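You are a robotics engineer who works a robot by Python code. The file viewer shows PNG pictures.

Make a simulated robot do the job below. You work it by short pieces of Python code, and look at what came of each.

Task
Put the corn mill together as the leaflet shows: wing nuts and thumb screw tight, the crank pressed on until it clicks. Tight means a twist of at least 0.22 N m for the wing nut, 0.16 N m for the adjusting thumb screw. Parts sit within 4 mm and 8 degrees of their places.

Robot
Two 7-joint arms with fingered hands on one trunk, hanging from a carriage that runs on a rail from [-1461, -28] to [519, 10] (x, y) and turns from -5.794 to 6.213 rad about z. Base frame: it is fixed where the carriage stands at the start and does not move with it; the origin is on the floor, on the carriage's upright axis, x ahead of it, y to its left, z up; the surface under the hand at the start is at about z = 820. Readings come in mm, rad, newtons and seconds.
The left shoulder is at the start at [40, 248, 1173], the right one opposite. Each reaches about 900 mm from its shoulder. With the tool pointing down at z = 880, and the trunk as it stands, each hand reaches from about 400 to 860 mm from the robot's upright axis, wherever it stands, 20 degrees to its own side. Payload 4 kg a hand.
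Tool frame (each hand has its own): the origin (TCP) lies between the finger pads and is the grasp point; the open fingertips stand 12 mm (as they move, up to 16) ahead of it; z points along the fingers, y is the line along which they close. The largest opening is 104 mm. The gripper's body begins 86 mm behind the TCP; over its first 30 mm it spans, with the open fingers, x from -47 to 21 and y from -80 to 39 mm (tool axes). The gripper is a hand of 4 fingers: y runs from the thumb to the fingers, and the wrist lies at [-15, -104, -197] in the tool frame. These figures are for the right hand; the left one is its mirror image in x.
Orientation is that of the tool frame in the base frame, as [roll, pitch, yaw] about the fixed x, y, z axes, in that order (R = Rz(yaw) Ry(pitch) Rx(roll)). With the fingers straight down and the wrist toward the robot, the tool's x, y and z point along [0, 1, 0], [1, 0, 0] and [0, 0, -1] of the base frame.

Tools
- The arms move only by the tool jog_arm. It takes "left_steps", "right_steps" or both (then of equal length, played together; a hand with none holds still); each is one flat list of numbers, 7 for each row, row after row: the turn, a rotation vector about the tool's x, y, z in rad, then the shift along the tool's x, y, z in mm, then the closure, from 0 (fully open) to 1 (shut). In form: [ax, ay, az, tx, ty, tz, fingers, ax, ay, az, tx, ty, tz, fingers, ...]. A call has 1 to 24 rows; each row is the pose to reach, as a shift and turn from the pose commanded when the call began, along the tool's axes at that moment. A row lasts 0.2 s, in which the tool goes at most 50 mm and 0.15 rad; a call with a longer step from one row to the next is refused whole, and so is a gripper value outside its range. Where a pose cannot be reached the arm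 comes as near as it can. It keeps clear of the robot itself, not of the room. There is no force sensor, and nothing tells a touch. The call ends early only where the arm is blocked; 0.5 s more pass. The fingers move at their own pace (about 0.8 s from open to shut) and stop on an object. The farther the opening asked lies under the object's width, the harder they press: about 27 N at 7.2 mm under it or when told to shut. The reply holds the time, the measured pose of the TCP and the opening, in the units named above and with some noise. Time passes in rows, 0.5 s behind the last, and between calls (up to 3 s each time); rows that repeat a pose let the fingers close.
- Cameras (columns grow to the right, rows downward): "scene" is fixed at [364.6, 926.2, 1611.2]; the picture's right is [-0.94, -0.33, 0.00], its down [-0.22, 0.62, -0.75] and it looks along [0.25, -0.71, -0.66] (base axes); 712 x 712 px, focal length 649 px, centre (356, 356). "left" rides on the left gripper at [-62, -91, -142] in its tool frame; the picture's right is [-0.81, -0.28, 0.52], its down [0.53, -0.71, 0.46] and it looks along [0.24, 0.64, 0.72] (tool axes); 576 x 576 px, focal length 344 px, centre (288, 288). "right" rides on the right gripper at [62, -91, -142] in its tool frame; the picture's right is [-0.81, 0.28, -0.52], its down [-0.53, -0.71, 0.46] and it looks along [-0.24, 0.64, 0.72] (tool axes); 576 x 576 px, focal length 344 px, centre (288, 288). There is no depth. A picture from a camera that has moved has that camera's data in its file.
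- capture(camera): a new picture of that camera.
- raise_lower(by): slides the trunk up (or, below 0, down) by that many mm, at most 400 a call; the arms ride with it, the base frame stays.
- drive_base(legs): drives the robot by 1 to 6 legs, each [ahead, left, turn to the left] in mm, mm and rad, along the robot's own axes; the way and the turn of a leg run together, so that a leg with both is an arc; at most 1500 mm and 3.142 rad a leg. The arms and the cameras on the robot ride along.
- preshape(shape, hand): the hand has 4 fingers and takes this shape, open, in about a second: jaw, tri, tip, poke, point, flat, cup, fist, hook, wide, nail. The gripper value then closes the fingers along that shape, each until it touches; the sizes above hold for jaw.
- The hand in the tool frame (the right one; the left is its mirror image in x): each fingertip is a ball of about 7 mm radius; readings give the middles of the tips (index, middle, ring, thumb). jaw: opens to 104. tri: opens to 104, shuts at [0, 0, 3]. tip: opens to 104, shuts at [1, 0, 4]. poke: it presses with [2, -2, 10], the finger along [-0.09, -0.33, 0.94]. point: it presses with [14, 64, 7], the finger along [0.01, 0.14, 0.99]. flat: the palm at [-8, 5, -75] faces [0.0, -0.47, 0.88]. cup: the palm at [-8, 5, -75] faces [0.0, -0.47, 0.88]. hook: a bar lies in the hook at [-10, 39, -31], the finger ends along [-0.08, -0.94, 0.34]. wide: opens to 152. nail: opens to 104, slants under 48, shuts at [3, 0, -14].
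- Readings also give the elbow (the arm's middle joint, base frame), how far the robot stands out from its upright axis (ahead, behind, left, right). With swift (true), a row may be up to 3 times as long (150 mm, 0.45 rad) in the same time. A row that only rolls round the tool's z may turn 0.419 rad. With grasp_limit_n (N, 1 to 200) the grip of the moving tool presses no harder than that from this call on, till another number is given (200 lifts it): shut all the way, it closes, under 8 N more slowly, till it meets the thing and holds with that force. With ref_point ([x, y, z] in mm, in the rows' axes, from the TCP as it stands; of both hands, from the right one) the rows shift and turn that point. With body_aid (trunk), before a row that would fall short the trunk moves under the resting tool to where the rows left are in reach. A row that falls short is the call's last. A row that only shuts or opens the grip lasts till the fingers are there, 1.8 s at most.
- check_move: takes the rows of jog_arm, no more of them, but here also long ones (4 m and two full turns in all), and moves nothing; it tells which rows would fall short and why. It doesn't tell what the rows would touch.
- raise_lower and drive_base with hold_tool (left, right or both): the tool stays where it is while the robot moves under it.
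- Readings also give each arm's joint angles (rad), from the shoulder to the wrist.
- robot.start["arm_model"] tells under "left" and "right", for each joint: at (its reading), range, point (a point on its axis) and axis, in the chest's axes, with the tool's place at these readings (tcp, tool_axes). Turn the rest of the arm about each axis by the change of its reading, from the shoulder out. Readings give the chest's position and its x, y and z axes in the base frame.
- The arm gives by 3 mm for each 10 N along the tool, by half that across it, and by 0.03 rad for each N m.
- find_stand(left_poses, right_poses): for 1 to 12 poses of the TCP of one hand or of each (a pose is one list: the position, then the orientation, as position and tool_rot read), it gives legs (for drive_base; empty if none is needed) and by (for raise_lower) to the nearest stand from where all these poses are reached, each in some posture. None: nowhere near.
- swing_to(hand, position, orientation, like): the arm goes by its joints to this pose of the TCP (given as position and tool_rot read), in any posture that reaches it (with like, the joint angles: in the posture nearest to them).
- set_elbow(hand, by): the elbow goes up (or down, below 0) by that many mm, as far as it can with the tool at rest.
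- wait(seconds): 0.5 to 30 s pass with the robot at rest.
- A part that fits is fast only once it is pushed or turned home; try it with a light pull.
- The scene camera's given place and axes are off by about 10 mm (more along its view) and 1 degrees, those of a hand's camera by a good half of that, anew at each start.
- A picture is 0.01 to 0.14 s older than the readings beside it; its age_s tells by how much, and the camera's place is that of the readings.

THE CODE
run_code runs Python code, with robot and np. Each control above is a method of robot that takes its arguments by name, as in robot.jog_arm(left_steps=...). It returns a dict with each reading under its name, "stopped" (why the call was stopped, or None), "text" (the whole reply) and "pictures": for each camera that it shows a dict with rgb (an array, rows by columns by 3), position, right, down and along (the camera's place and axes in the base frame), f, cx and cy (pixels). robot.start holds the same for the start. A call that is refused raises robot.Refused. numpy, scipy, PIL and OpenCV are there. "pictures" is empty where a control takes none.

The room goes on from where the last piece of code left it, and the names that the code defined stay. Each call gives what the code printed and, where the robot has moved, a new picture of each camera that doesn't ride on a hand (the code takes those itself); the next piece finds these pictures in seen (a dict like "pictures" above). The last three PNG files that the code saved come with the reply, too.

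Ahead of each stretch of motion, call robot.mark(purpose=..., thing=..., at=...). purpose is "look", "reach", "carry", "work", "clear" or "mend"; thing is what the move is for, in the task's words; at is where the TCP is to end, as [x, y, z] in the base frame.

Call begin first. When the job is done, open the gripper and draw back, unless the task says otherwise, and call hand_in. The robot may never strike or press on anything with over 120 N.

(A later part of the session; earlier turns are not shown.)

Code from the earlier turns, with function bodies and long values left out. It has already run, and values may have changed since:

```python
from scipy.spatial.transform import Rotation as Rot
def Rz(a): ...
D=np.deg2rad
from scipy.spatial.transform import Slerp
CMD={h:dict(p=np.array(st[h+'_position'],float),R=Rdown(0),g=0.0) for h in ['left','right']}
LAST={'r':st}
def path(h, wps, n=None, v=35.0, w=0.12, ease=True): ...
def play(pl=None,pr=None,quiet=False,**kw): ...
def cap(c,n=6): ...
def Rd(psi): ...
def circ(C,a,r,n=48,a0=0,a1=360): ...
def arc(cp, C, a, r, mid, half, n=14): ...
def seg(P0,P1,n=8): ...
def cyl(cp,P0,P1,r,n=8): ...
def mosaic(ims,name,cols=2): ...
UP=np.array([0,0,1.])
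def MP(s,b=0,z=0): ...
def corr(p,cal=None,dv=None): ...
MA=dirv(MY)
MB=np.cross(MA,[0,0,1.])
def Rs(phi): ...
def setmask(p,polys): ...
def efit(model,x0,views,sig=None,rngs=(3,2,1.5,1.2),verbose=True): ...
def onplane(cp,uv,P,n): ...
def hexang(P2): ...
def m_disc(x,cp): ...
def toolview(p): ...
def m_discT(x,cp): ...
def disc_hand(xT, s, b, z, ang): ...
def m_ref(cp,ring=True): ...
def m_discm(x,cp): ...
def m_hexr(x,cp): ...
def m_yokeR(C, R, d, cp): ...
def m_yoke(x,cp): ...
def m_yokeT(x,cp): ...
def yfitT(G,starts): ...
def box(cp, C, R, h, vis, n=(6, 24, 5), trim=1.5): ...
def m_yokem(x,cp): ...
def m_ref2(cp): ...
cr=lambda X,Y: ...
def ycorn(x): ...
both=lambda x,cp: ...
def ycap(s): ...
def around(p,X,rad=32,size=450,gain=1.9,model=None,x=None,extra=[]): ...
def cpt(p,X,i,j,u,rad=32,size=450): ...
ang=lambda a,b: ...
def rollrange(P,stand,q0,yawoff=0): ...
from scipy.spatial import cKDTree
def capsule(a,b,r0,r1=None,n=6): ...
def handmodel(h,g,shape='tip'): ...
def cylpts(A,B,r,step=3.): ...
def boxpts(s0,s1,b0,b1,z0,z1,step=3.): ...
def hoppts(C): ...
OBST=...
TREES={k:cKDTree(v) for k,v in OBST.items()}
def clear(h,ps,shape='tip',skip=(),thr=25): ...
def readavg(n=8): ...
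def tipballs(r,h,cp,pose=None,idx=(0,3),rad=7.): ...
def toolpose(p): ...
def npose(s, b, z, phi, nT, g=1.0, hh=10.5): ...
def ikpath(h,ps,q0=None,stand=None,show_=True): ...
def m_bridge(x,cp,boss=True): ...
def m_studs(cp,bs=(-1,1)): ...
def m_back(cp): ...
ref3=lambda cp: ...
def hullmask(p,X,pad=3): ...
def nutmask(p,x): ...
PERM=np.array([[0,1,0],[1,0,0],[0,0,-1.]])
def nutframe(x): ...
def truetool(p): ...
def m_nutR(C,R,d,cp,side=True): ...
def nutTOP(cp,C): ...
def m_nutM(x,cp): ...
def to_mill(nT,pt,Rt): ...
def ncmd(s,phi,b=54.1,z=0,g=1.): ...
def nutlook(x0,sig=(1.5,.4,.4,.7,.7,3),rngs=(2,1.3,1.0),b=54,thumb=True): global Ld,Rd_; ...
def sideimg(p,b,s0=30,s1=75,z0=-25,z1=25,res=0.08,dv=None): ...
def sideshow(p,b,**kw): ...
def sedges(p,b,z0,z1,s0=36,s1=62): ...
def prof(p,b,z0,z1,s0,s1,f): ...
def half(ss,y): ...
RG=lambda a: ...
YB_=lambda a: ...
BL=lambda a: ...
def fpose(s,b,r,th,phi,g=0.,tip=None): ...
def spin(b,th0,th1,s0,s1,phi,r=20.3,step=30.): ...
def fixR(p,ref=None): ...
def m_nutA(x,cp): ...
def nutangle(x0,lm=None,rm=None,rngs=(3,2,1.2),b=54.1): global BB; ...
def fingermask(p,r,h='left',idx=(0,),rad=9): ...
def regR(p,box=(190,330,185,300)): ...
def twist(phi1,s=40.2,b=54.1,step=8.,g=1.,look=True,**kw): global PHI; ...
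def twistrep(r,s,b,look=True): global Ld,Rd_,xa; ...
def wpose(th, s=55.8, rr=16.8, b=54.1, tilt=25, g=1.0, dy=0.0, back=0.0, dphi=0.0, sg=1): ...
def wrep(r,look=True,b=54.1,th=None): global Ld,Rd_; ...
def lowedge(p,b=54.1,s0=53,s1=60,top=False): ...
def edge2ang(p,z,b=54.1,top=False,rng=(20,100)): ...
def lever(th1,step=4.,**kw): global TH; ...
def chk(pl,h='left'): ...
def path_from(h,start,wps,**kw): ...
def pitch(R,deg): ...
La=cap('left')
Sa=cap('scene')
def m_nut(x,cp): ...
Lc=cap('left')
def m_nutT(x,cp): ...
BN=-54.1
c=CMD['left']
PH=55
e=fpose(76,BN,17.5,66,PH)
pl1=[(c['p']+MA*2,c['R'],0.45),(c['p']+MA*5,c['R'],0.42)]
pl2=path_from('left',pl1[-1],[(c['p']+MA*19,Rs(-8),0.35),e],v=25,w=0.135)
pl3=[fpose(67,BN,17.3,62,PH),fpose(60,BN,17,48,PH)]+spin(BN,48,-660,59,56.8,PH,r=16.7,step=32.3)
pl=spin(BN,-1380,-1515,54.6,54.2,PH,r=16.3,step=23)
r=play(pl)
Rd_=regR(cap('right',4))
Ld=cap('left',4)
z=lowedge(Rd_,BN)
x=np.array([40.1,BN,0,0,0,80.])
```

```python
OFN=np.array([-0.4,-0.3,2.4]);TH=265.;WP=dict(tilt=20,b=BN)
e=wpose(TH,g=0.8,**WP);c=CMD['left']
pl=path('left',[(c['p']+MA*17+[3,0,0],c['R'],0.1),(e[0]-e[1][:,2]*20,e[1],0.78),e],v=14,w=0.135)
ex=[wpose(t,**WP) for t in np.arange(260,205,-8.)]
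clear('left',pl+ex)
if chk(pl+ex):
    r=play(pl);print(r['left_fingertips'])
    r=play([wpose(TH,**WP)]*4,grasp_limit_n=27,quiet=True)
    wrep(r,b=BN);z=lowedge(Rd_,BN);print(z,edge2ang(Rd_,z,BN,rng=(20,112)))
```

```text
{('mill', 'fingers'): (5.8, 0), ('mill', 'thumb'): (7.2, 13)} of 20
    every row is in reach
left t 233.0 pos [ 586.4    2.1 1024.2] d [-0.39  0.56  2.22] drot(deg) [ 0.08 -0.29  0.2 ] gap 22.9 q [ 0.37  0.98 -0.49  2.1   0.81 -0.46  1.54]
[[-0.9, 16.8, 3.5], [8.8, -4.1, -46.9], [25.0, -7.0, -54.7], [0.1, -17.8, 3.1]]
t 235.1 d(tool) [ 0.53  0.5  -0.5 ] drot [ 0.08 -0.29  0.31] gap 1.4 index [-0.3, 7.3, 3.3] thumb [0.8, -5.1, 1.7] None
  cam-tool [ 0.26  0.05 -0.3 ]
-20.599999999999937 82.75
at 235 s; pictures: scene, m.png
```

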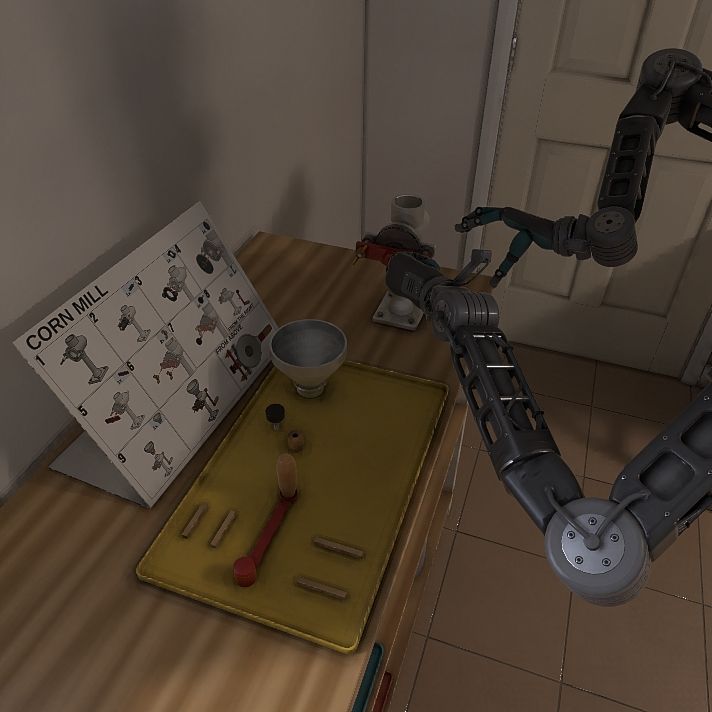

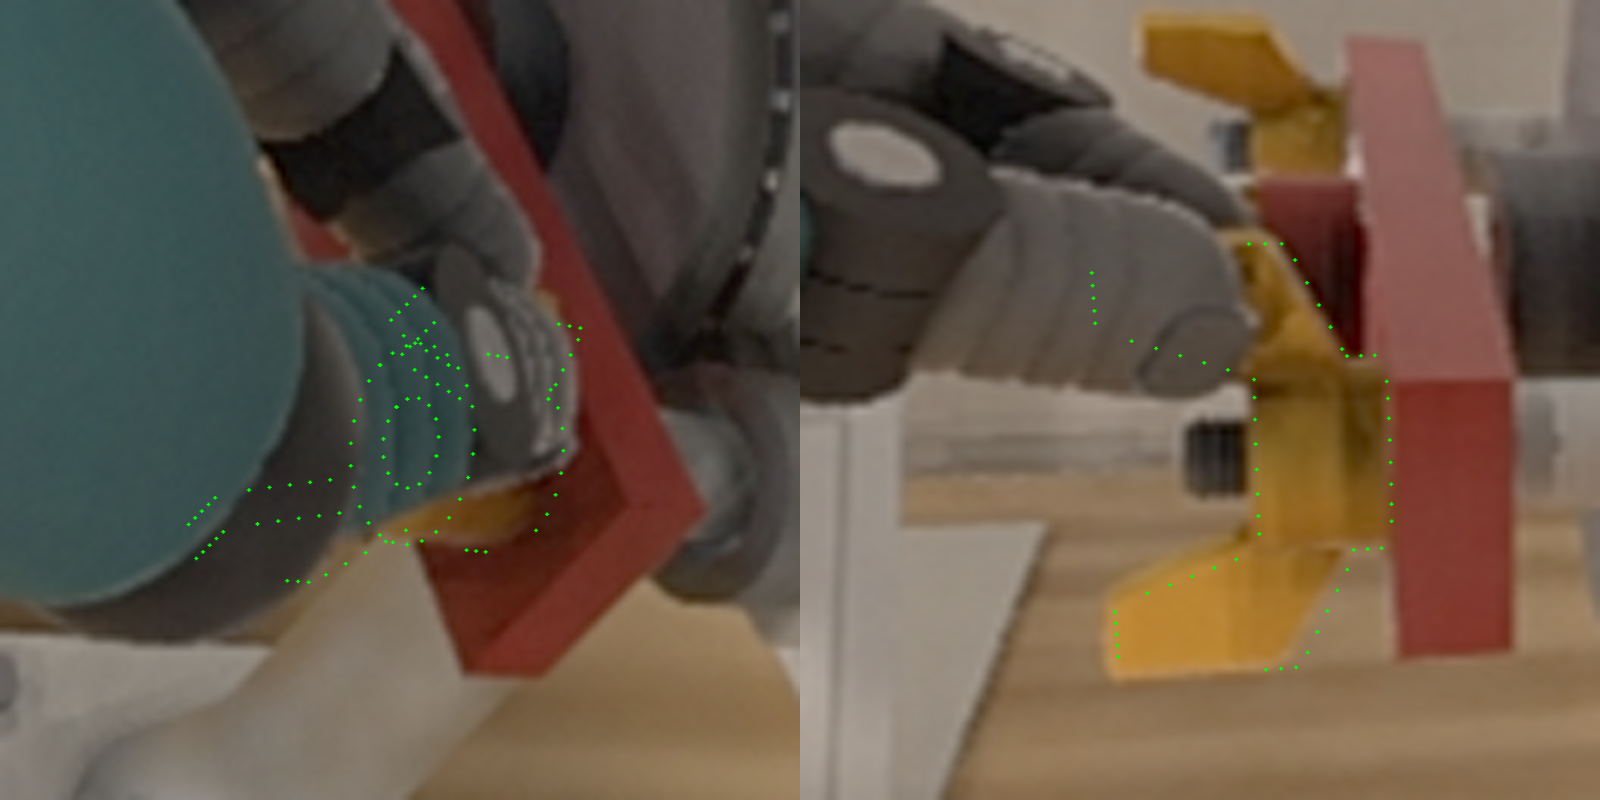

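```python
r=lever(237,step=5)
```

```text
t 236.8 d(tool) [ 2.14  3.06 -1.37] drot [-0.04 -0.35  0.62] gap 1.2 index [-0.9, 7.9, 3.7] thumb [-0.6, -3.7, 2.2] None
  cam-tool [ 1.36  2.98 -0.04]
  hand 237 edge -17.39999999999995 nut 69.0
at 237 s; pictures: scene, m.png
```

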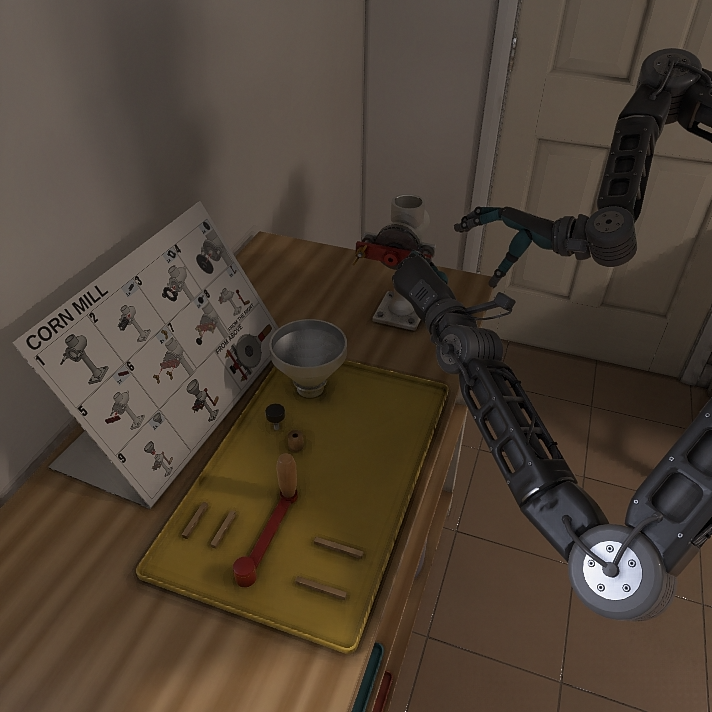

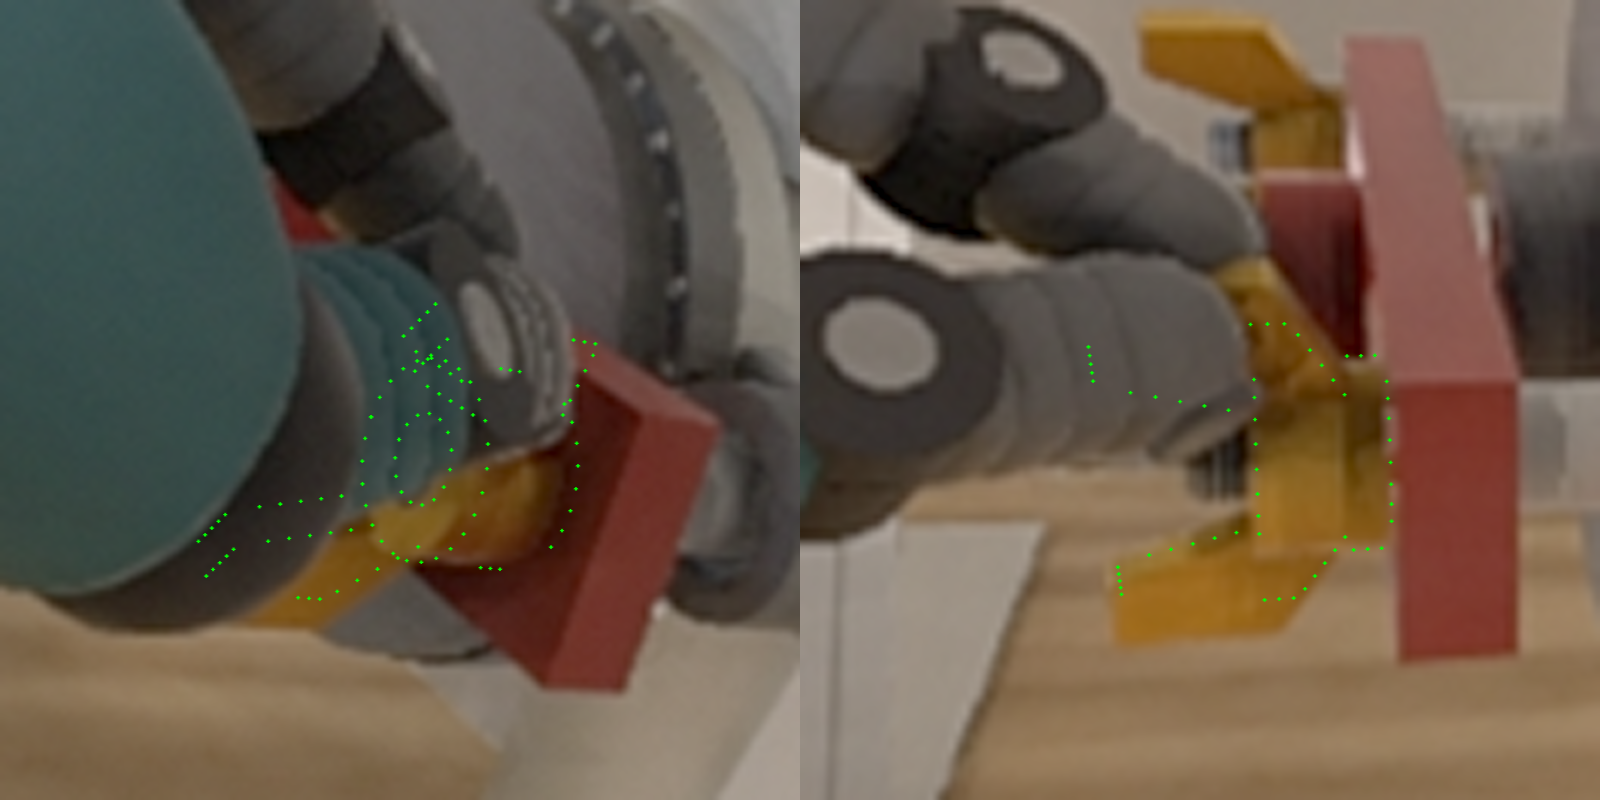

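```python
r=play([wpose(t,dy=d,**WP) for t,d in ((235,1.0),(233,2.0),(232,2.8),(232,2.8))],quiet=True);TH=232;wrep(r,b=BN,th=244);z=lowedge(Rd_,BN);print(z,edge2ang(Rd_,z,BN))
```

```text
t 237.7 d(tool) [3.06 4.47 0.1 ] drot [-0.41 -0.17  0.37] gap 1.1 index [-0.1, 8.6, 4.0] thumb [-0.6, -3.7, 2.2] None
  cam-tool [ 2.81  5.16 -0.17]
-16.399999999999952 65.25
at 238 s; pictures: scene, m.png
```

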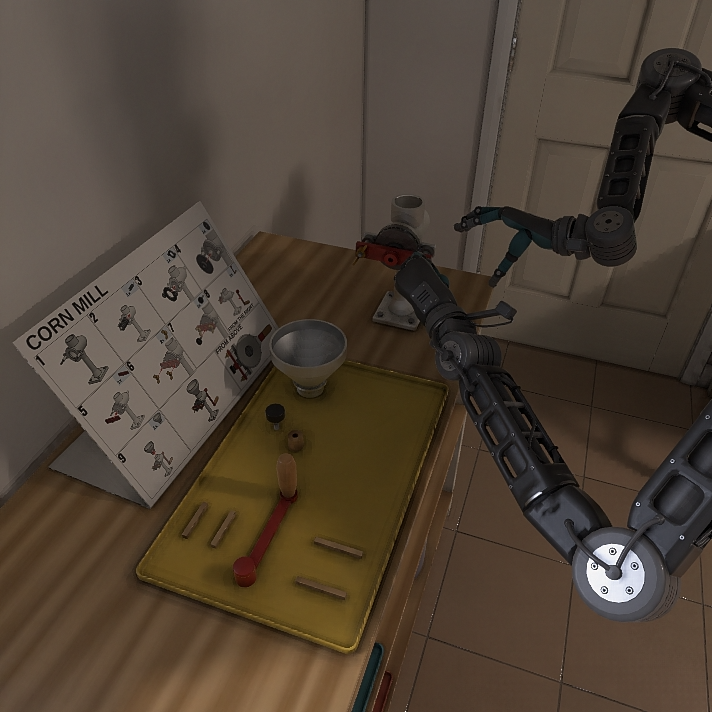

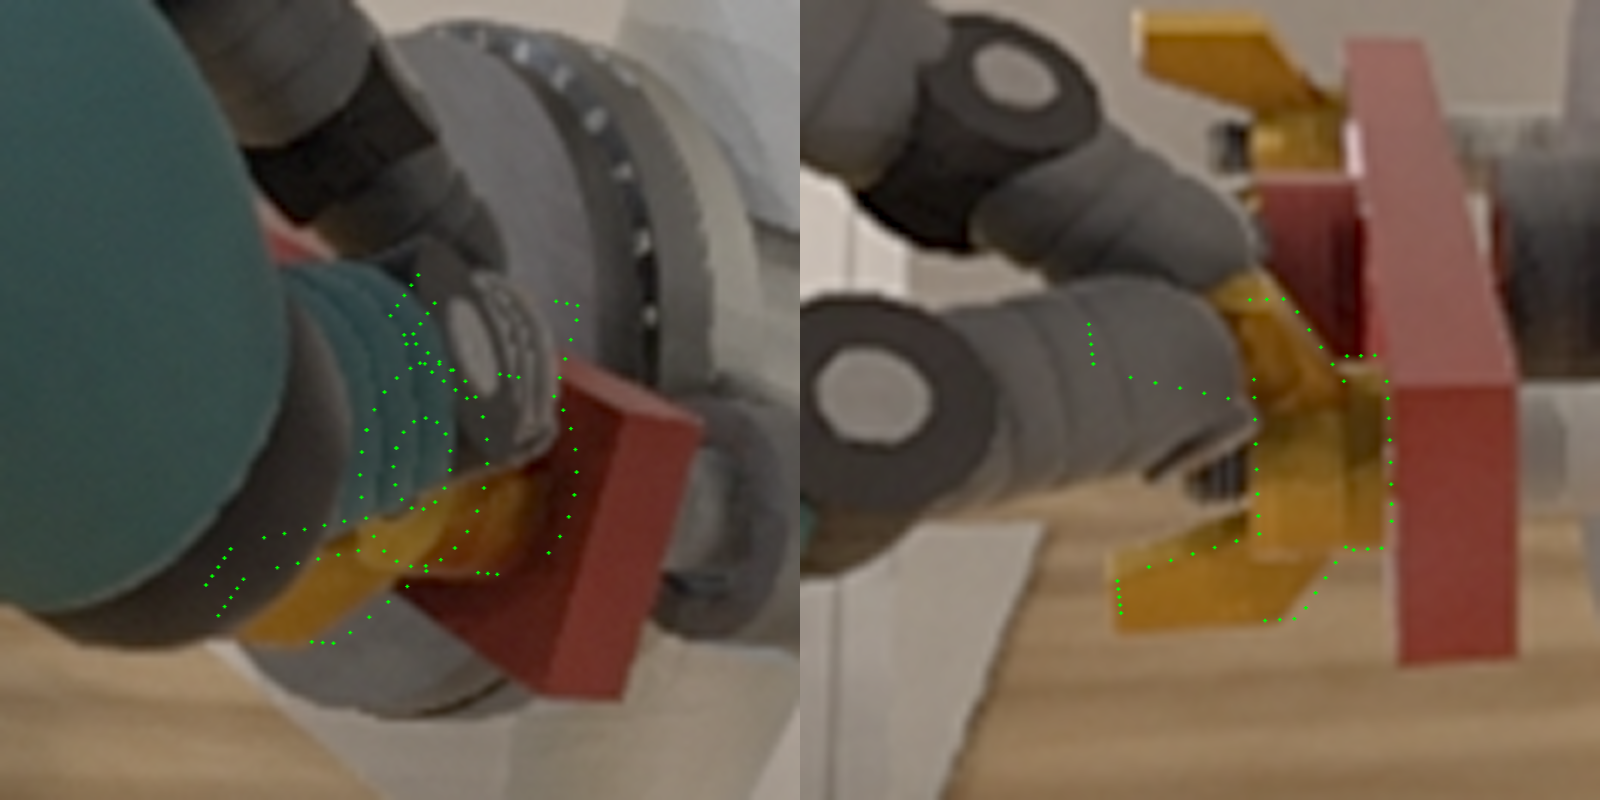

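```python
OBST['nut2']=np.concatenate([cylpts(MP(40,BN,0),MP(51,BN,0),9)]+[cylpts(MP(48,BN+r_*np.cos(D(67)),-r_*np.sin(D(67))),MP(62,BN+r_*np.cos(D(67)),-r_*np.sin(D(67))),2) for r_ in (-19,-15,-11,11,15,19)]);TREES['nut2']=cKDTree(OBST['nut2'])
pS=np.array([738,276.7,864.])
for psi in (-15,0,15,30,45):
    print(psi,end=' ');clear('left',[(pS+[0,0,z],Rd(psi),0.66) for z in (0,15,30,60)],'tri',skip=('screw',),thr=30);ikpath('left',[(pS+[0,0,z],Rd(psi),0.66) for z in (60,0)],q0=[0.97,0.89,-0.99,1.43,0.6,-1.87,1.92])
for phi in (170,150,0,-20,-30,-40,-50):
    print(phi,end=' ');clear('left',[(MP(s,0,0),Rs(phi),0.6) for s in (65,95)],'tri',thr=25)
ikpath('left',[(MP(70,0,0),Rs(f),0.6) for f in range(0,166,8)],q0=[0.5,0.9,-0.6,1.8,1.2,-0.3,1.4])
mosaic([around(La,[738,276.7,848],35,700),around(Sa,[738,276.7,848],35,700),around(Lc,[738,276.7,848],35,700)],'m.png',3)
```

```text
-15 {('holder', 'thumb'): (11.7, 0), ('hopper', 'fingers'): (25.9, 0), ('hopper', 'palm'): (26.0, 0), ('table', 'fingers'): (29.8, 0)} of 4
max err 0.0 min margin 0.99 last q [ 0.98  1.08 -1.04  1.39  1.13 -0.9   0.29] elbow [ 318.  457. 1087.]
0 {('holder', 'thumb'): (15.1, 0), ('hopper', 'thumb'): (27.9, 0), ('table', 'fingers'): (29.8, 0)} of 4
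max err 0.0 min margin 0.9 last q [ 0.98  1.06 -1.05  1.44  0.91 -1.    0.69] elbow [ 321.  453. 1085.]
15 {('hopper', 'thumb'): (18.6, 0), ('holder', 'thumb'): (20.2, 0), ('table', 'fingers'): (29.8, 0)} of 4
max err 0.0 min margin 0.75 last q [ 1.01  1.02 -1.08  1.45  0.76 -1.15  1.  ] elbow [ 330.  443. 1082.]
30 {('hopper', 'thumb'): (8.7, 0), ('holder', 'thumb'): (26.3, 0), ('table', 'fingers'): (29.8, 0)} of 4
max err 0.0 min margin 0.59 last q [ 1.05  0.96 -1.12  1.43  0.67 -1.31  1.27] elbow [ 343.  427. 1080.]
45 {('hopper', 'thumb'): (-0.1, 0), ('table', 'fingers'): (29.8, 0)} of 4
max err 0.0 min margin 0.43 last q [ 1.1   0.89 -1.17  1.36  0.64 -1.47  1.49] elbow [ 359.  406. 1081.]
170 {('nut2', 'fingers'): (9.3, 0), ('nut1', 'thumb'): (10.2, 0), ('mill', 'fingers'): (14.0, 0), ('mill', 'thumb'): (14.2, 0), ('hopper', 'cam'): (20.4, 1)} of 2
150 {('nut2', 'fingers'): (9.2, 0), ('nut1', 'thumb'): (10.1, 0), ('mill', 'thumb'): (14.3, 0), ('mill', 'fingers'): (14.7, 0)} of 2
0 {('nut1', 'fingers'): (7.1, 0), ('nut2', 'thumb'): (12.9, 0), ('mill', 'thumb'): (14.2, 0), ('mill', 'fingers'): (14.8, 0)} of 2
-20 {('nut1', 'fingers'): (9.0, 0), ('nut2', 'thumb'): (11.4, 0), ('mill', 'fingers'): (13.6, 0), ('mill', 'thumb'): (14.3, 0)} of 2
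-30 {('nut1', 'fingers'): (7.2, 0), ('nut2', 'thumb'): (12.5, 0), ('mill', 'thumb'): (14.2, 0), ('mill', 'fingers'): (14.8, 0)} of 2
-40 {('nut1', 'fingers'): (6.9, 0), ('mill', 'thumb'): (14.2, 0), ('mill', 'fingers'): (14.7, 0), ('nut2', 'thumb'): (15.3, 0), ('hopper', 'palm'): (23.9, 1)} of 2
-50 {('nut1', 'fingers'): (9.2, 0), ('mill', 'thumb'): (14.3, 0), ('mill', 'fingers'): (14.7, 0), ('hopper', 'palm'): (16.8, 1), ('nut2', 'thumb'): (19.3, 0), ('hopper', 'wrist'): (21.6, 1)} of 2
max err 0.0 min margin 0.19 last q [ 1.15  0.59 -1.    0.83  2.45 -1.77  2.81] elbow [ 396.  321. 1071.]
at 238 s; pictures: none, as the robot has not moved
```

```python
c=CMD['left'];RS=Rd(10)
pl1=[(wpose(232,dy=-1.5,**WP)[0],c['R'],0.78),(wpose(232,dy=-3.5,back=4,**WP)[0],c['R'],0.75),(wpose(232,dy=-3.5,back=8,**WP)[0],c['R'],0.75)]
Rm1=Slerp([0,1],Rot.from_matrix([c['R'],RS]))
pl2=path_from('left',pl1[-1],[(pl1[-1][0]-c['R'][:,2]*25,c['R'],0.7),((610,105,1035),pitch(Rs(-15),40),0.6)],v=28,w=0.125)
pl3=path_from('left',(pl2[-1][0],pl2[-1][1],0.),[((690,215,985),pitch(Rs(2),75),0.4),(pS+[-2,0,62],RS,0.6),(pS+[0,0,22]-OFN,RS,0.62)],v=32,w=0.125)
clear('left',pl1+pl2,thr=25);clear('left',[(pl2[-1][0],pl2[-1][1],0.)]+pl3,'tri',thr=30);ikpath('left',pl1+pl2+pl3)
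if chk(pl1+pl2+pl3):
    robot.mark(purpose='clear',thing='second wing nut',at=[610,105,1035])
    r=play(pl1+pl2,grasp_limit_n=10);print(r['left_fingertips'])
    robot.mark(purpose='reach',thing='thumb screw',at=[738,277,864])
    r=robot.preshape(shape='tri',hand='left');LAST['r']=r;CMD['left']['g']=0.
    r=play(pl3);print(r['left_fingertips'])
    La=cap('left');Sa=cap('scene');Rd_=regR(cap('right'))
    for b in (54.1,BN): z=lowedge(Rd_,b);print('nut',b,z,edge2ang(Rd_,z,b))
    def m_screw(x,cp):
        # centre of the knob's top, radius, height
        C=x[:3];return [circ(C,UP,x[3],36),arc(cp,C-UP*x[4],UP,x[3],0,80,16)]+cyl(cp,C-UP*2,C-UP*(x[4]-2),x[3],4)+cyl(cp,C-UP*30,C-UP*40,3.7,5)
    xs=np.array([738,276.7,867,15.3,14])
    mosaic([around(La,[738,276.7,855],45,900,model=m_screw,x=xs),around(Sa,[738,276.7,855],45,900,model=m_screw,x=xs)],'m.png',2)
```

```text
{('nut2', 'fingers'): (6.5, 0), ('nut2', 'thumb'): (10.2, 0), ('mill', 'fingers'): (12.2, 0), ('mill', 'thumb'): (12.7, 0)} of 10
{('screw', 'thumb'): (11.8, 11), ('screw', 'fingers'): (12.5, 11), ('hopper', 'thumb'): (26.1, 11), ('hopper', 'fingers'): (29.4, 8)} of 12
max err 0.0 min margin 0.37 last q [ 1.06  1.05 -1.12  1.47  0.84 -1.11  0.91] elbow [ 328.  450. 1095.]
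    every row is in reach
left t 240.4 pos [ 608.8  105.  1035.4] d [-1.2  0.   0.4] drot(deg) [-0.03 -0.38  0.17] gap 41.6 q [ 0.89  1.4  -0.96  2.01  1.54 -0.39  0.83]
[[0.1, 26.8, 4.3], [8.7, -3.4, -46.7], [25.6, -7.3, -54.9], [-0.1, -28.6, 3.6]]
left t 244.2 pos [739.  276.4 884.8] d [ 0.6 -0.6  1.2] drot(deg) [-0.01 -0.27  0.04] gap 36.4 q [ 1.1   1.06 -1.17  1.47  0.85 -1.1   0.93]
[[-8.3, 24.0, 4.0], [9.2, 25.5, 4.7], [25.2, -6.3, -55.2], [-0.4, -24.2, 3.7]]
nut 54.1 -14.09999999999996 52.0
nut -54.1 -15.849999999999955 63.25
at 244 s; pictures: scene, m.png
```

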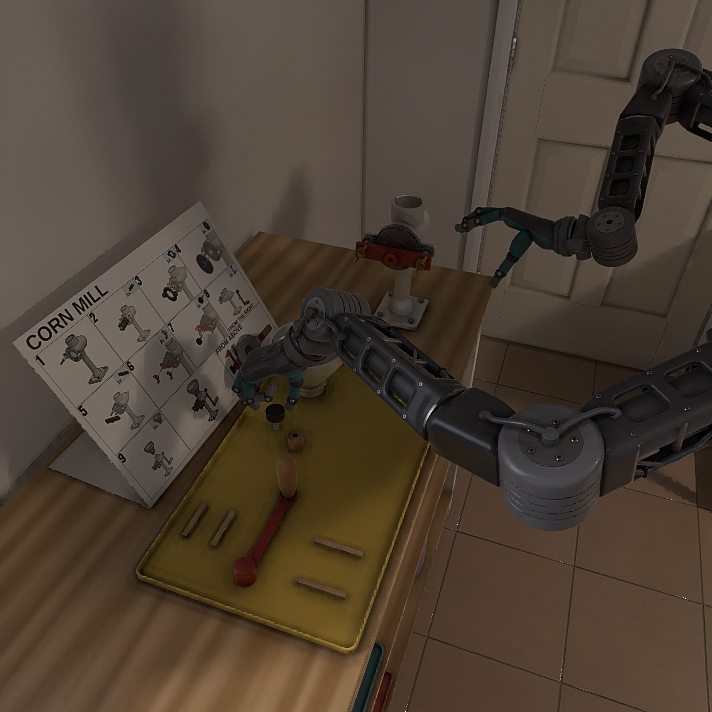

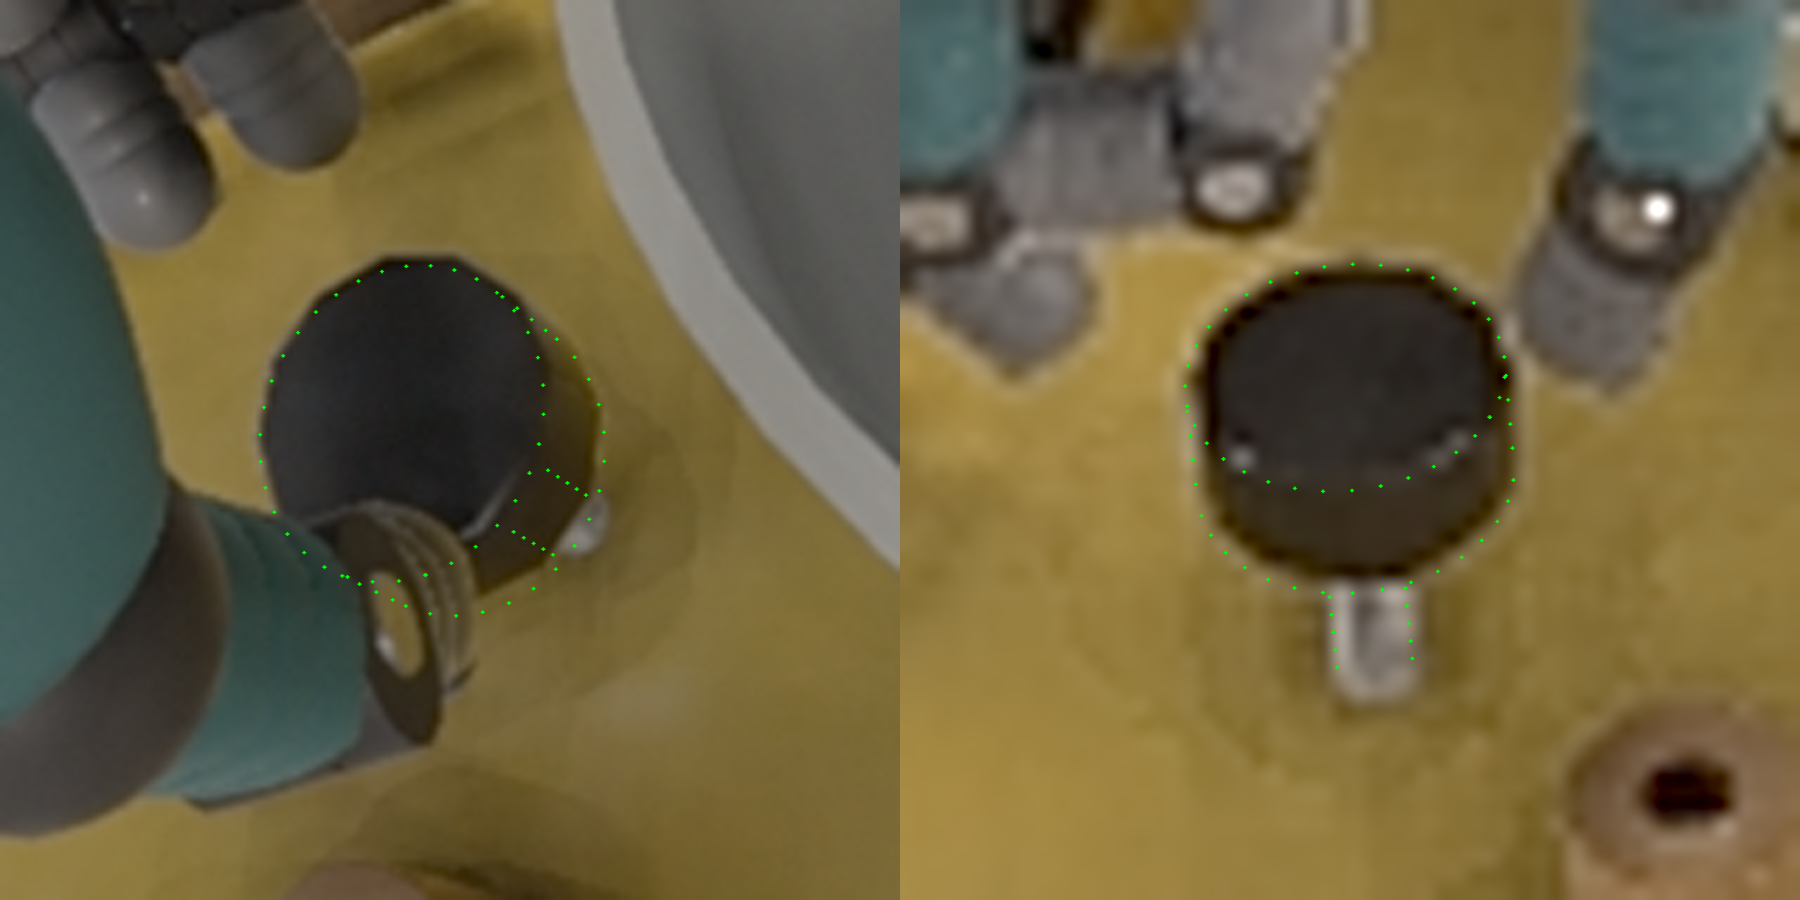

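```python
def m_screwR(C,R,d,cp,shank=True):
    # C centre of the knob's top; R[:,2] axis toward the top; d: apothem, height, shank radius, length
    ap,hk,rs,ls=d;u,v,n=R.T;rc=ap/np.cos(D(15));w=cp['position']-C;out=[]
    V=[C+rc*(np.cos(D(30*i-15))*u+np.sin(D(30*i-15))*v) for i in range(13)]
    for i in range(12):
        a,b=V[i],V[i+1];out+=[seg(a+(b-a)*.15,a+(b-a)*.85,3)]
    out+=[arc(cp,C-n*hk,n,(ap+rc)/2-.1,0,70,16)]
    if shank: out+=cyl(cp,C-n*(hk+ls-12),C-n*(hk+ls-2),rs,5)+[arc(cp,C-n*(hk+ls),n,rs-.3,0,50,5)]
    return out
def m_screw(x,cp): return m_screwR(x[:3],Rz(D(x[3])),x[4:],cp)
setmask(La,[[(0,190),(215,190),(240,330),(290,380),(310,380),(322,400),(322,425),(0,576)]]);setmask(Sa,[])
best=None
for yaw in (0,10,20):
    x=efit(m_screw,np.array([738.6,276.3,867,yaw,14.8,14,3.7,28]),[La,Sa],sig=np.r_[2,2,2,8,.5,1,.3,1.5]);
xs=x
pt,Rt=toolpose(La);print('tool',pt,pt-CMD['left']['p']);print('knob in tool',Rt.T@(x[:3]-pt))
mosaic([around(La,[738,276.7,855],35,640,model=m_screw,x=xs),around(Sa,[738,276.7,850],35,640,model=m_screw,x=xs),around(Rd_,MP(45,0,0),55,640)],'m.png',3)
```

```text
fit [738.85 276.27 867.3    8.36  15.04  12.66   3.74  29.95] 
 sd [0.08 0.07 0.15 1.28 0.06 0.24 0.12 0.39]
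fit [738.84 276.26 867.27   8.86  15.03  12.65   3.76  29.84] 
 sd [0.08 0.07 0.15 1.28 0.06 0.24 0.12 0.4 ]
fit [738.81 276.34 867.09  14.25  15.12  12.31   3.7   30.08] 
 sd [0.08 0.07 0.15 1.26 0.06 0.24 0.12 0.4 ]
tool [740.28 276.45 885.75] [ 1.88 -0.55  2.15]
knob in tool [ 0.16 -1.56 18.65]
at 244 s; pictures: m.png
```

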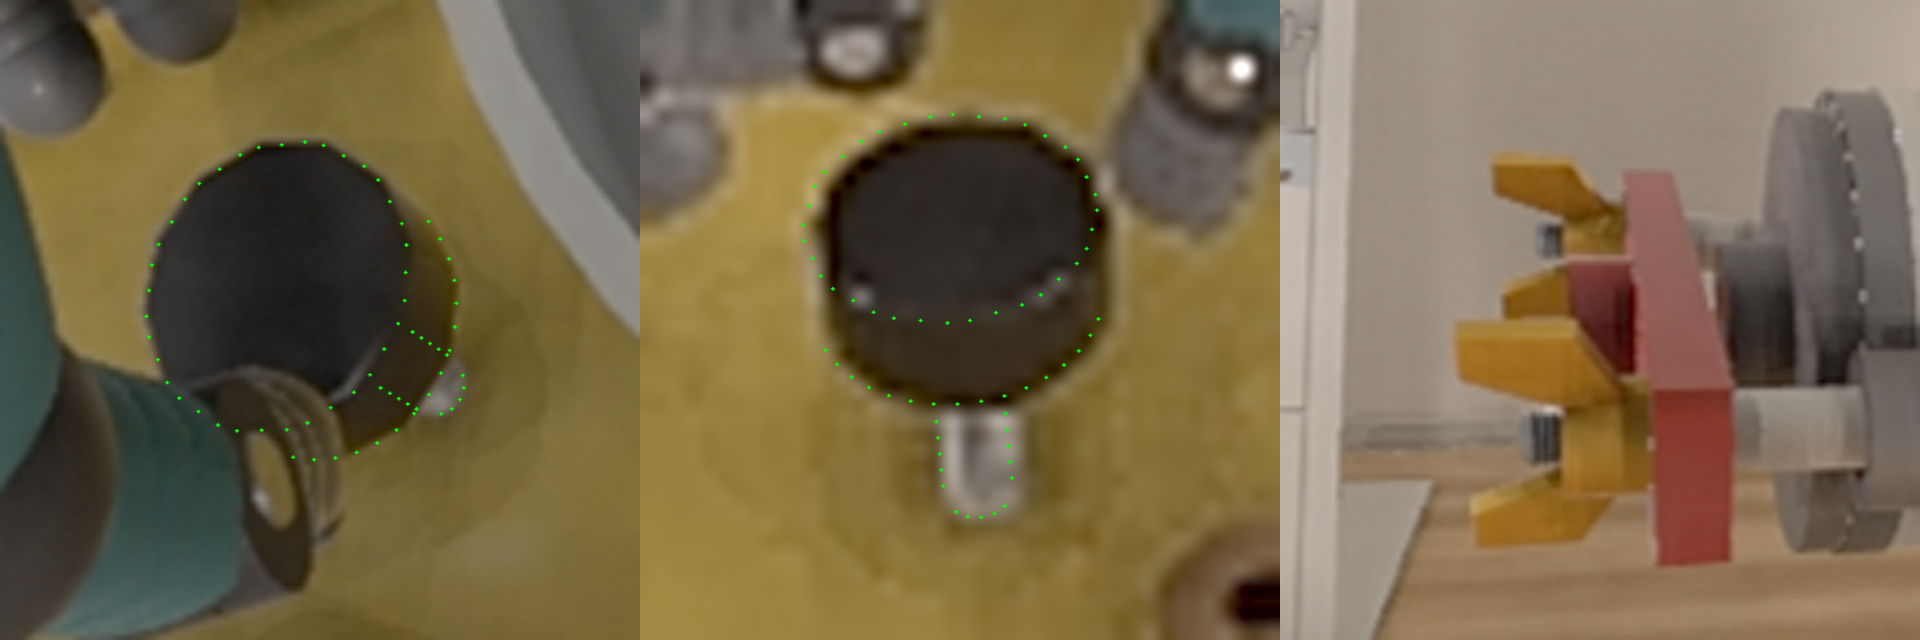

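```python
p0=CMD['left']['p'].copy();lat=RS@[-0.7,-2.0,0]
pg=p0+lat+[0,0,-20.3]
r=play([(p0+lat+[0,0,-z],RS,0.58) for z in (2,6,12,17.5,20.3,20.3)]);print(r['left_fingertips'])
Lb=cap('left');Sb=cap('scene');Tb=toolview(Lb)
DS=np.array([15.05,12.2,3.75,30.])
def m_screwT(x,cp): return m_screwR(x[:3],Rot.from_rotvec(D(np.array([x[3],x[4],0]))).as_matrix()@Rz(D(x[5]))@PERM,DS,cp,shank=False)
setmask(Tb,[[(0,190),(215,190),(240,330),(290,380),(310,380),(322,400),(322,425),(0,576)]])
k=efit(m_screwT,np.array([1,0.9,-2,0,0,-2.]),[Tb],sig=np.array([2,2,0.5,.3,.3,8]))
mosaic([around(Tb,[0,0,4],36,800,model=m_screwT,x=k),around(Sb,[738,276.7,855],40,800)],'m.png',2)
```

```text
left t 245.5 pos [735.9 275.6 866.2] d [-0.65 -0.36  2.9 ] drot(deg) [-0.07 -0.28  0.04] gap 43.8 q [ 1.07  1.06 -1.18  1.47  0.82 -1.07  0.95]
[[-8.1, 28.0, 4.3], [9.4, 29.0, 5.1], [25.5, -6.8, -55.6], [-0.6, -29.6, 2.4]]
fit [ 0.01  1.14 -2.02 -0.1   0.17  1.28] 
 sd [0.12 0.23 0.35 0.28 0.27 1.42]
at 246 s; pictures: scene, m.png
```

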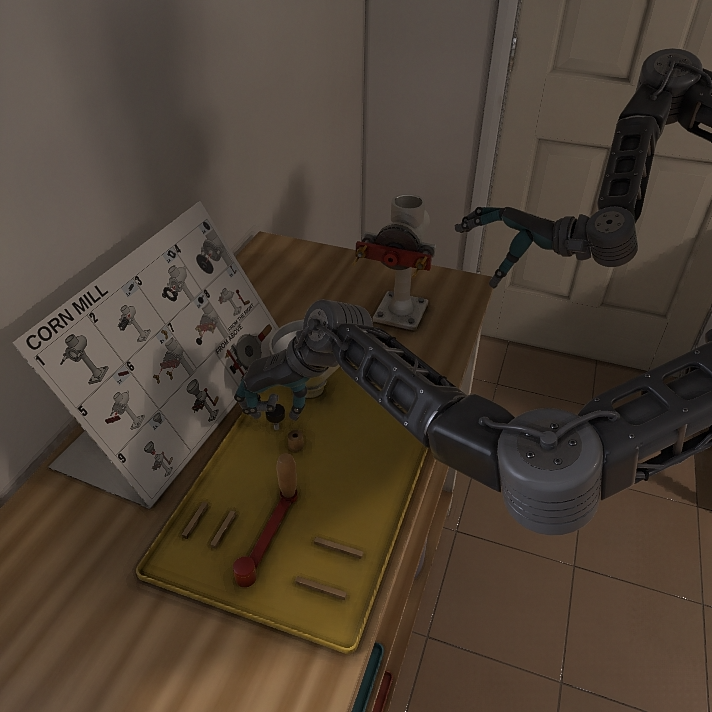

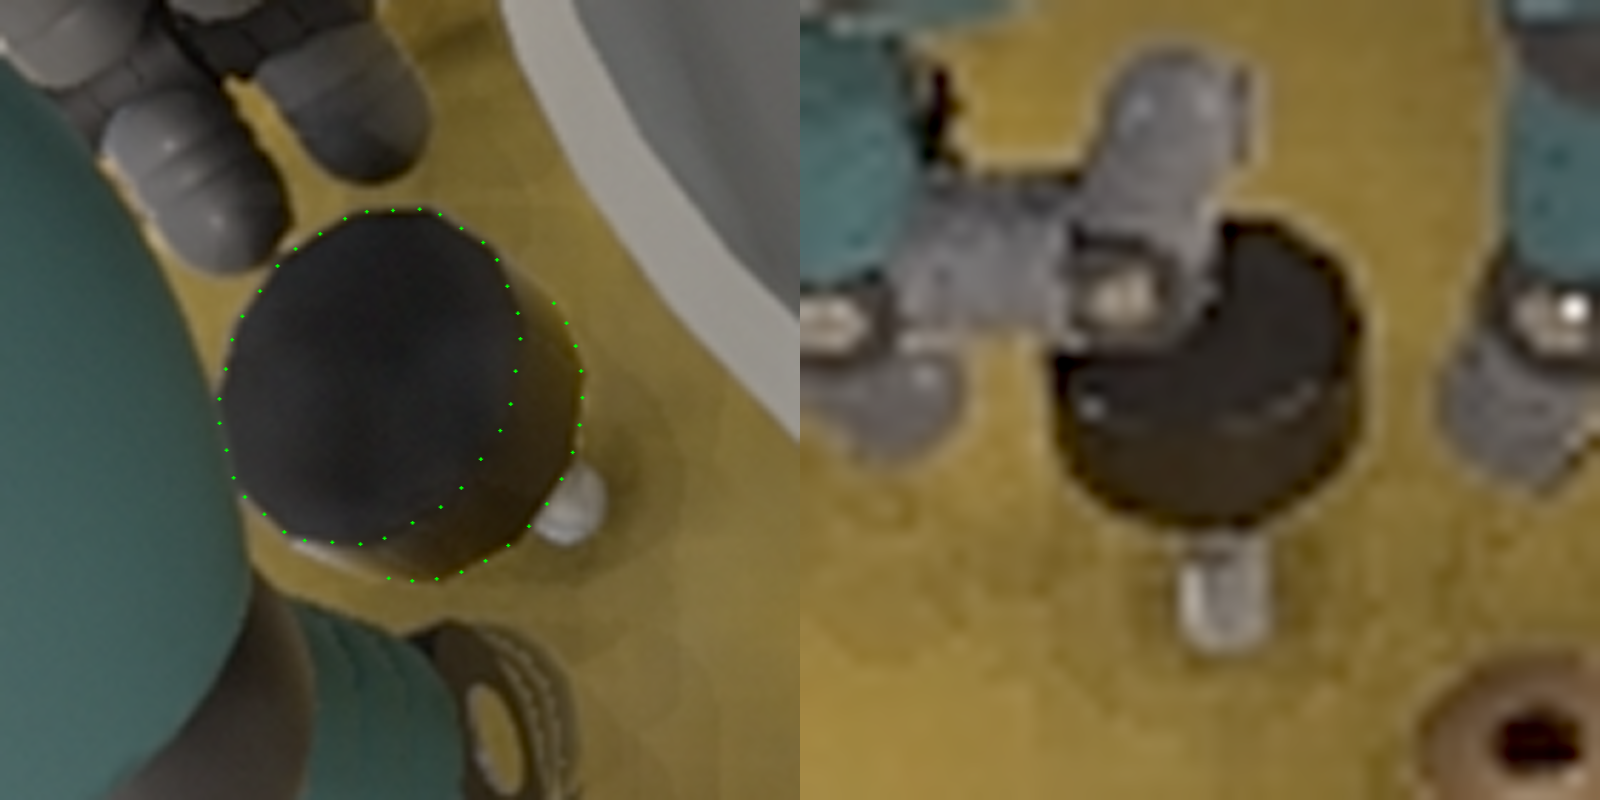

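```python
r=play([(pg,RS,0.7)]+[(pg,RS,1.0)]*5,grasp_limit_n=12);print(r['left_fingertips'])
if 22<r['left_finger_gap']<34:
    robot.mark(purpose='carry',thing='thumb screw',at=[float(v) for v in MP(70,0,0)])
    r=play([(pg+[0,0,z],RS,1.0) for z in (2,7,16,28,38)]);print(r['left_fingertips'])
Lc=cap('left');Sc=cap('scene');Tc=toolview(Lc)
KM=[[(0,190),(215,190),(240,330),(280,365),(310,368),(322,385),(325,425),(0,576)]]
setmask(Tc,KM)
def m_screwT(x,cp): return m_screwR(x[:3],Rot.from_rotvec(D(np.array([x[3],x[4],0]))).as_matrix()@Rz(D(x[5]))@PERM,DS,cp)
k=efit(m_screwT,np.array([0.5,1,-2,0,0,1.]),[Tc],sig=np.array([2,2,0.7,4,4,8]))
mosaic([around(Tc,[0,0,10],36,800,model=m_screwT,x=k),around(Sc,CMD['left']['p']-[0,0,12],40,800)],'m.png',2)
```

```text
left t 247.7 pos [736.  275.7 866.5] d [-0.55 -0.26  3.2 ] drot(deg) [-0.07 -0.28  0.04] gap 27.9 q [ 1.07  1.06 -1.18  1.47  0.82 -1.07  0.95]
[[-8.5, 21.3, 4.4], [8.9, 19.0, 3.2], [25.4, -4.7, -65.0], [-0.9, -18.8, 2.3]]
left t 249.2 pos [736.7 275.1 903.3] d [ 0.15 -0.86  2.  ] drot(deg) [-0.04 -0.45  0.1 ] gap 27.6 q [ 1.11  1.07 -1.14  1.5   0.85 -1.14  0.92]
[[-8.5, 21.3, 4.4], [8.9, 19.0, 3.2], [25.4, -4.7, -65.0], [-0.9, -18.8, 2.3]]
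fit [-0.76  1.04 -2.35  1.56  1.72 -0.94] 
 sd [0.14 0.3  0.42 0.27 0.21 1.58]
at 249 s; pictures: scene, m.png
```

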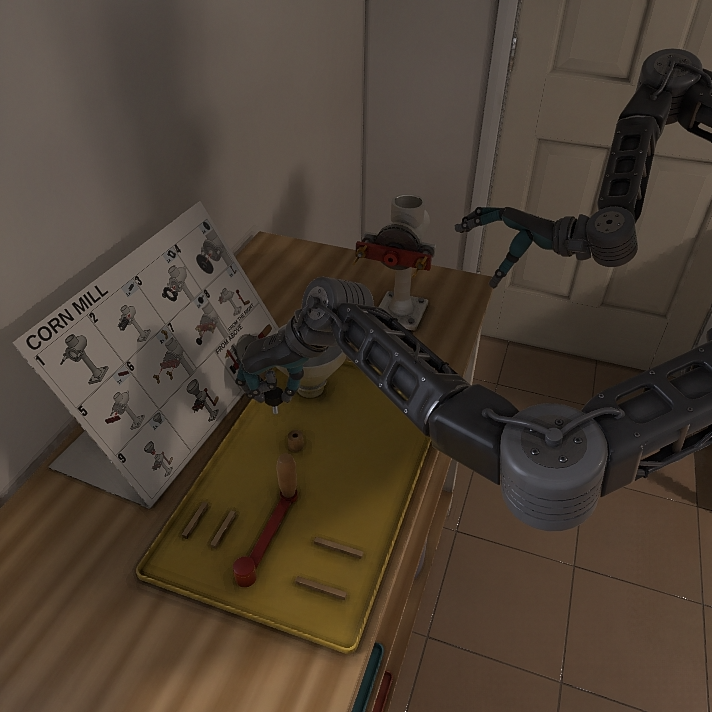

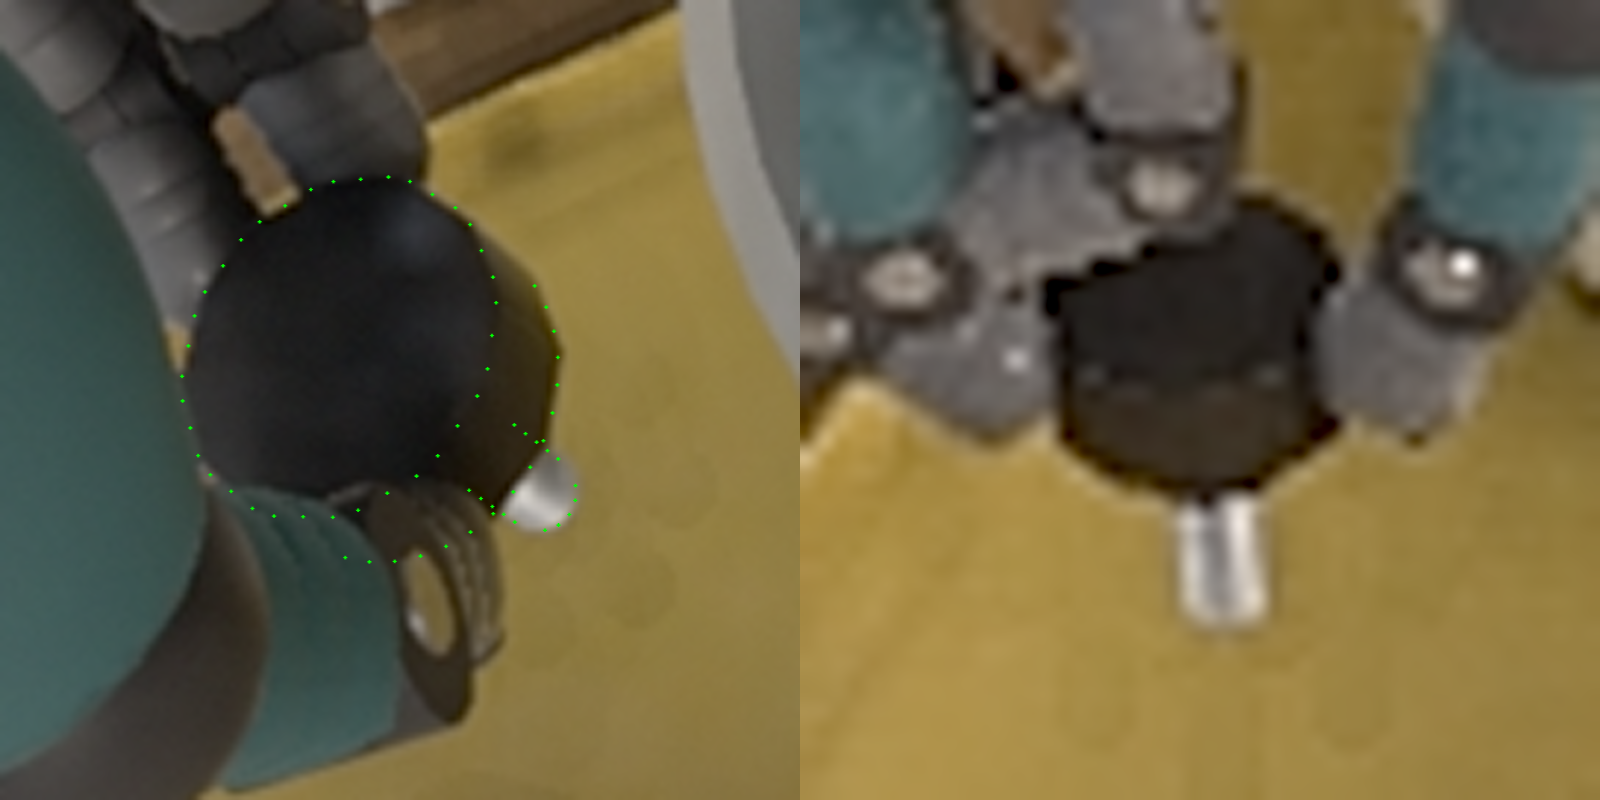

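```python
kT=np.array([-0.6,1.0,-2.3,1.2,1.3]);LS=42.2;BS,ZS=-0.3,-0.8
def scmd(s,phi,g=1.,b=None,z=None):
    # s: where the screw's tip is to be
    R=Rs(phi)@Rot.from_rotvec(D(np.array([kT[3],kT[4],0]))).as_matrix().T
    return (MP(s+LS,BS if b is None else b,ZS if z is None else z)-R@kT[:3]-OFN,R,g)
OFN=np.array([-0.4,1.0,2.2]);PHI=150.
e=scmd(57,PHI)
pl=path('left',[((722,272,965),pitch(Rs(22),82),1),((665,205,1005),pitch(Rs(70),45),1),((643,110,1008),pitch(Rs(125),10),1),(e[0]+22*MA,e[1],1),e],v=30,w=0.125)
clear('left',[(p,R,0.78) for p,R,g in pl],'tri',skip=('screw',),thr=35);o=ikpath('left',pl)
print('tip clearance',min(min(TREES[k_].query(p+R@[0,0,40])[0] for k_ in ('hopper','crank','nut1','nut2')) for p,R,g in pl))
def m_screwM(x,cp):
    # s of the tip, b, z, tilt about b, about up, roll
    R=Rot.from_rotvec(D(x[3])*MB+D(x[4])*UP).as_matrix()@Rs(x[5])@PERM;C=MP(*x[:3])+R[:,2]*LS;n=R[:,2]
    if cp['cam']=='right':
        return [arc(cp,C,n,15.3,0,70,14),arc(cp,C-n*DS[1],n,15.3,0,70,14)]+cyl(cp,C-n*1.5,C-n*(DS[1]-1.5),15.3,4)+cyl(cp,C-n*(DS[1]+2),C-n*(LS-2),DS[2],14)
    return m_screwR(C,R,DS,cp)
if chk(pl):
    r=play(pl);print(r['left_fingertips'])
    Ld=cap('left');Rd_=regR(cap('right'));x=np.array([57,BS,ZS,0,0,PHI+1])
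    mosaic([around(Ld,MP(70,0,0),40,900,model=m_screwM,x=x,extra=ref3(corr(Ld))),around(Rd_,MP(75,0,0),40,900,model=m_screwM,x=x,extra=ref3(corr(Rd_)))],'m.png',2)
```

```text
{('hopper', 'thumb'): (29.3, 0), ('nut1', 'thumb'): (33.3, 26), ('nut2', 'fingers'): (33.7, 26)} of 27
max err 0.0 min margin 0.27 last q [ 1.18  0.7  -1.08  0.94  2.43 -1.72  2.68] elbow [ 389.  351. 1085.]
tip clearance 23.810804629287272
    every row is in reach
left t 255.4 pos [ 640.7   39.5 1005.5] d [-1.38 -0.05  1.97] drot(deg) [ 0.1  -0.25  0.03] gap 28.2 q [ 1.05  0.63 -0.78  0.95  2.21 -1.8   2.76]
[[-7.8, 21.1, 3.1], [8.9, 19.0, 3.2], [25.0, -3.5, -66.2], [-2.2, -18.3, 2.0]]
at 255 s; pictures: scene, m.png
```

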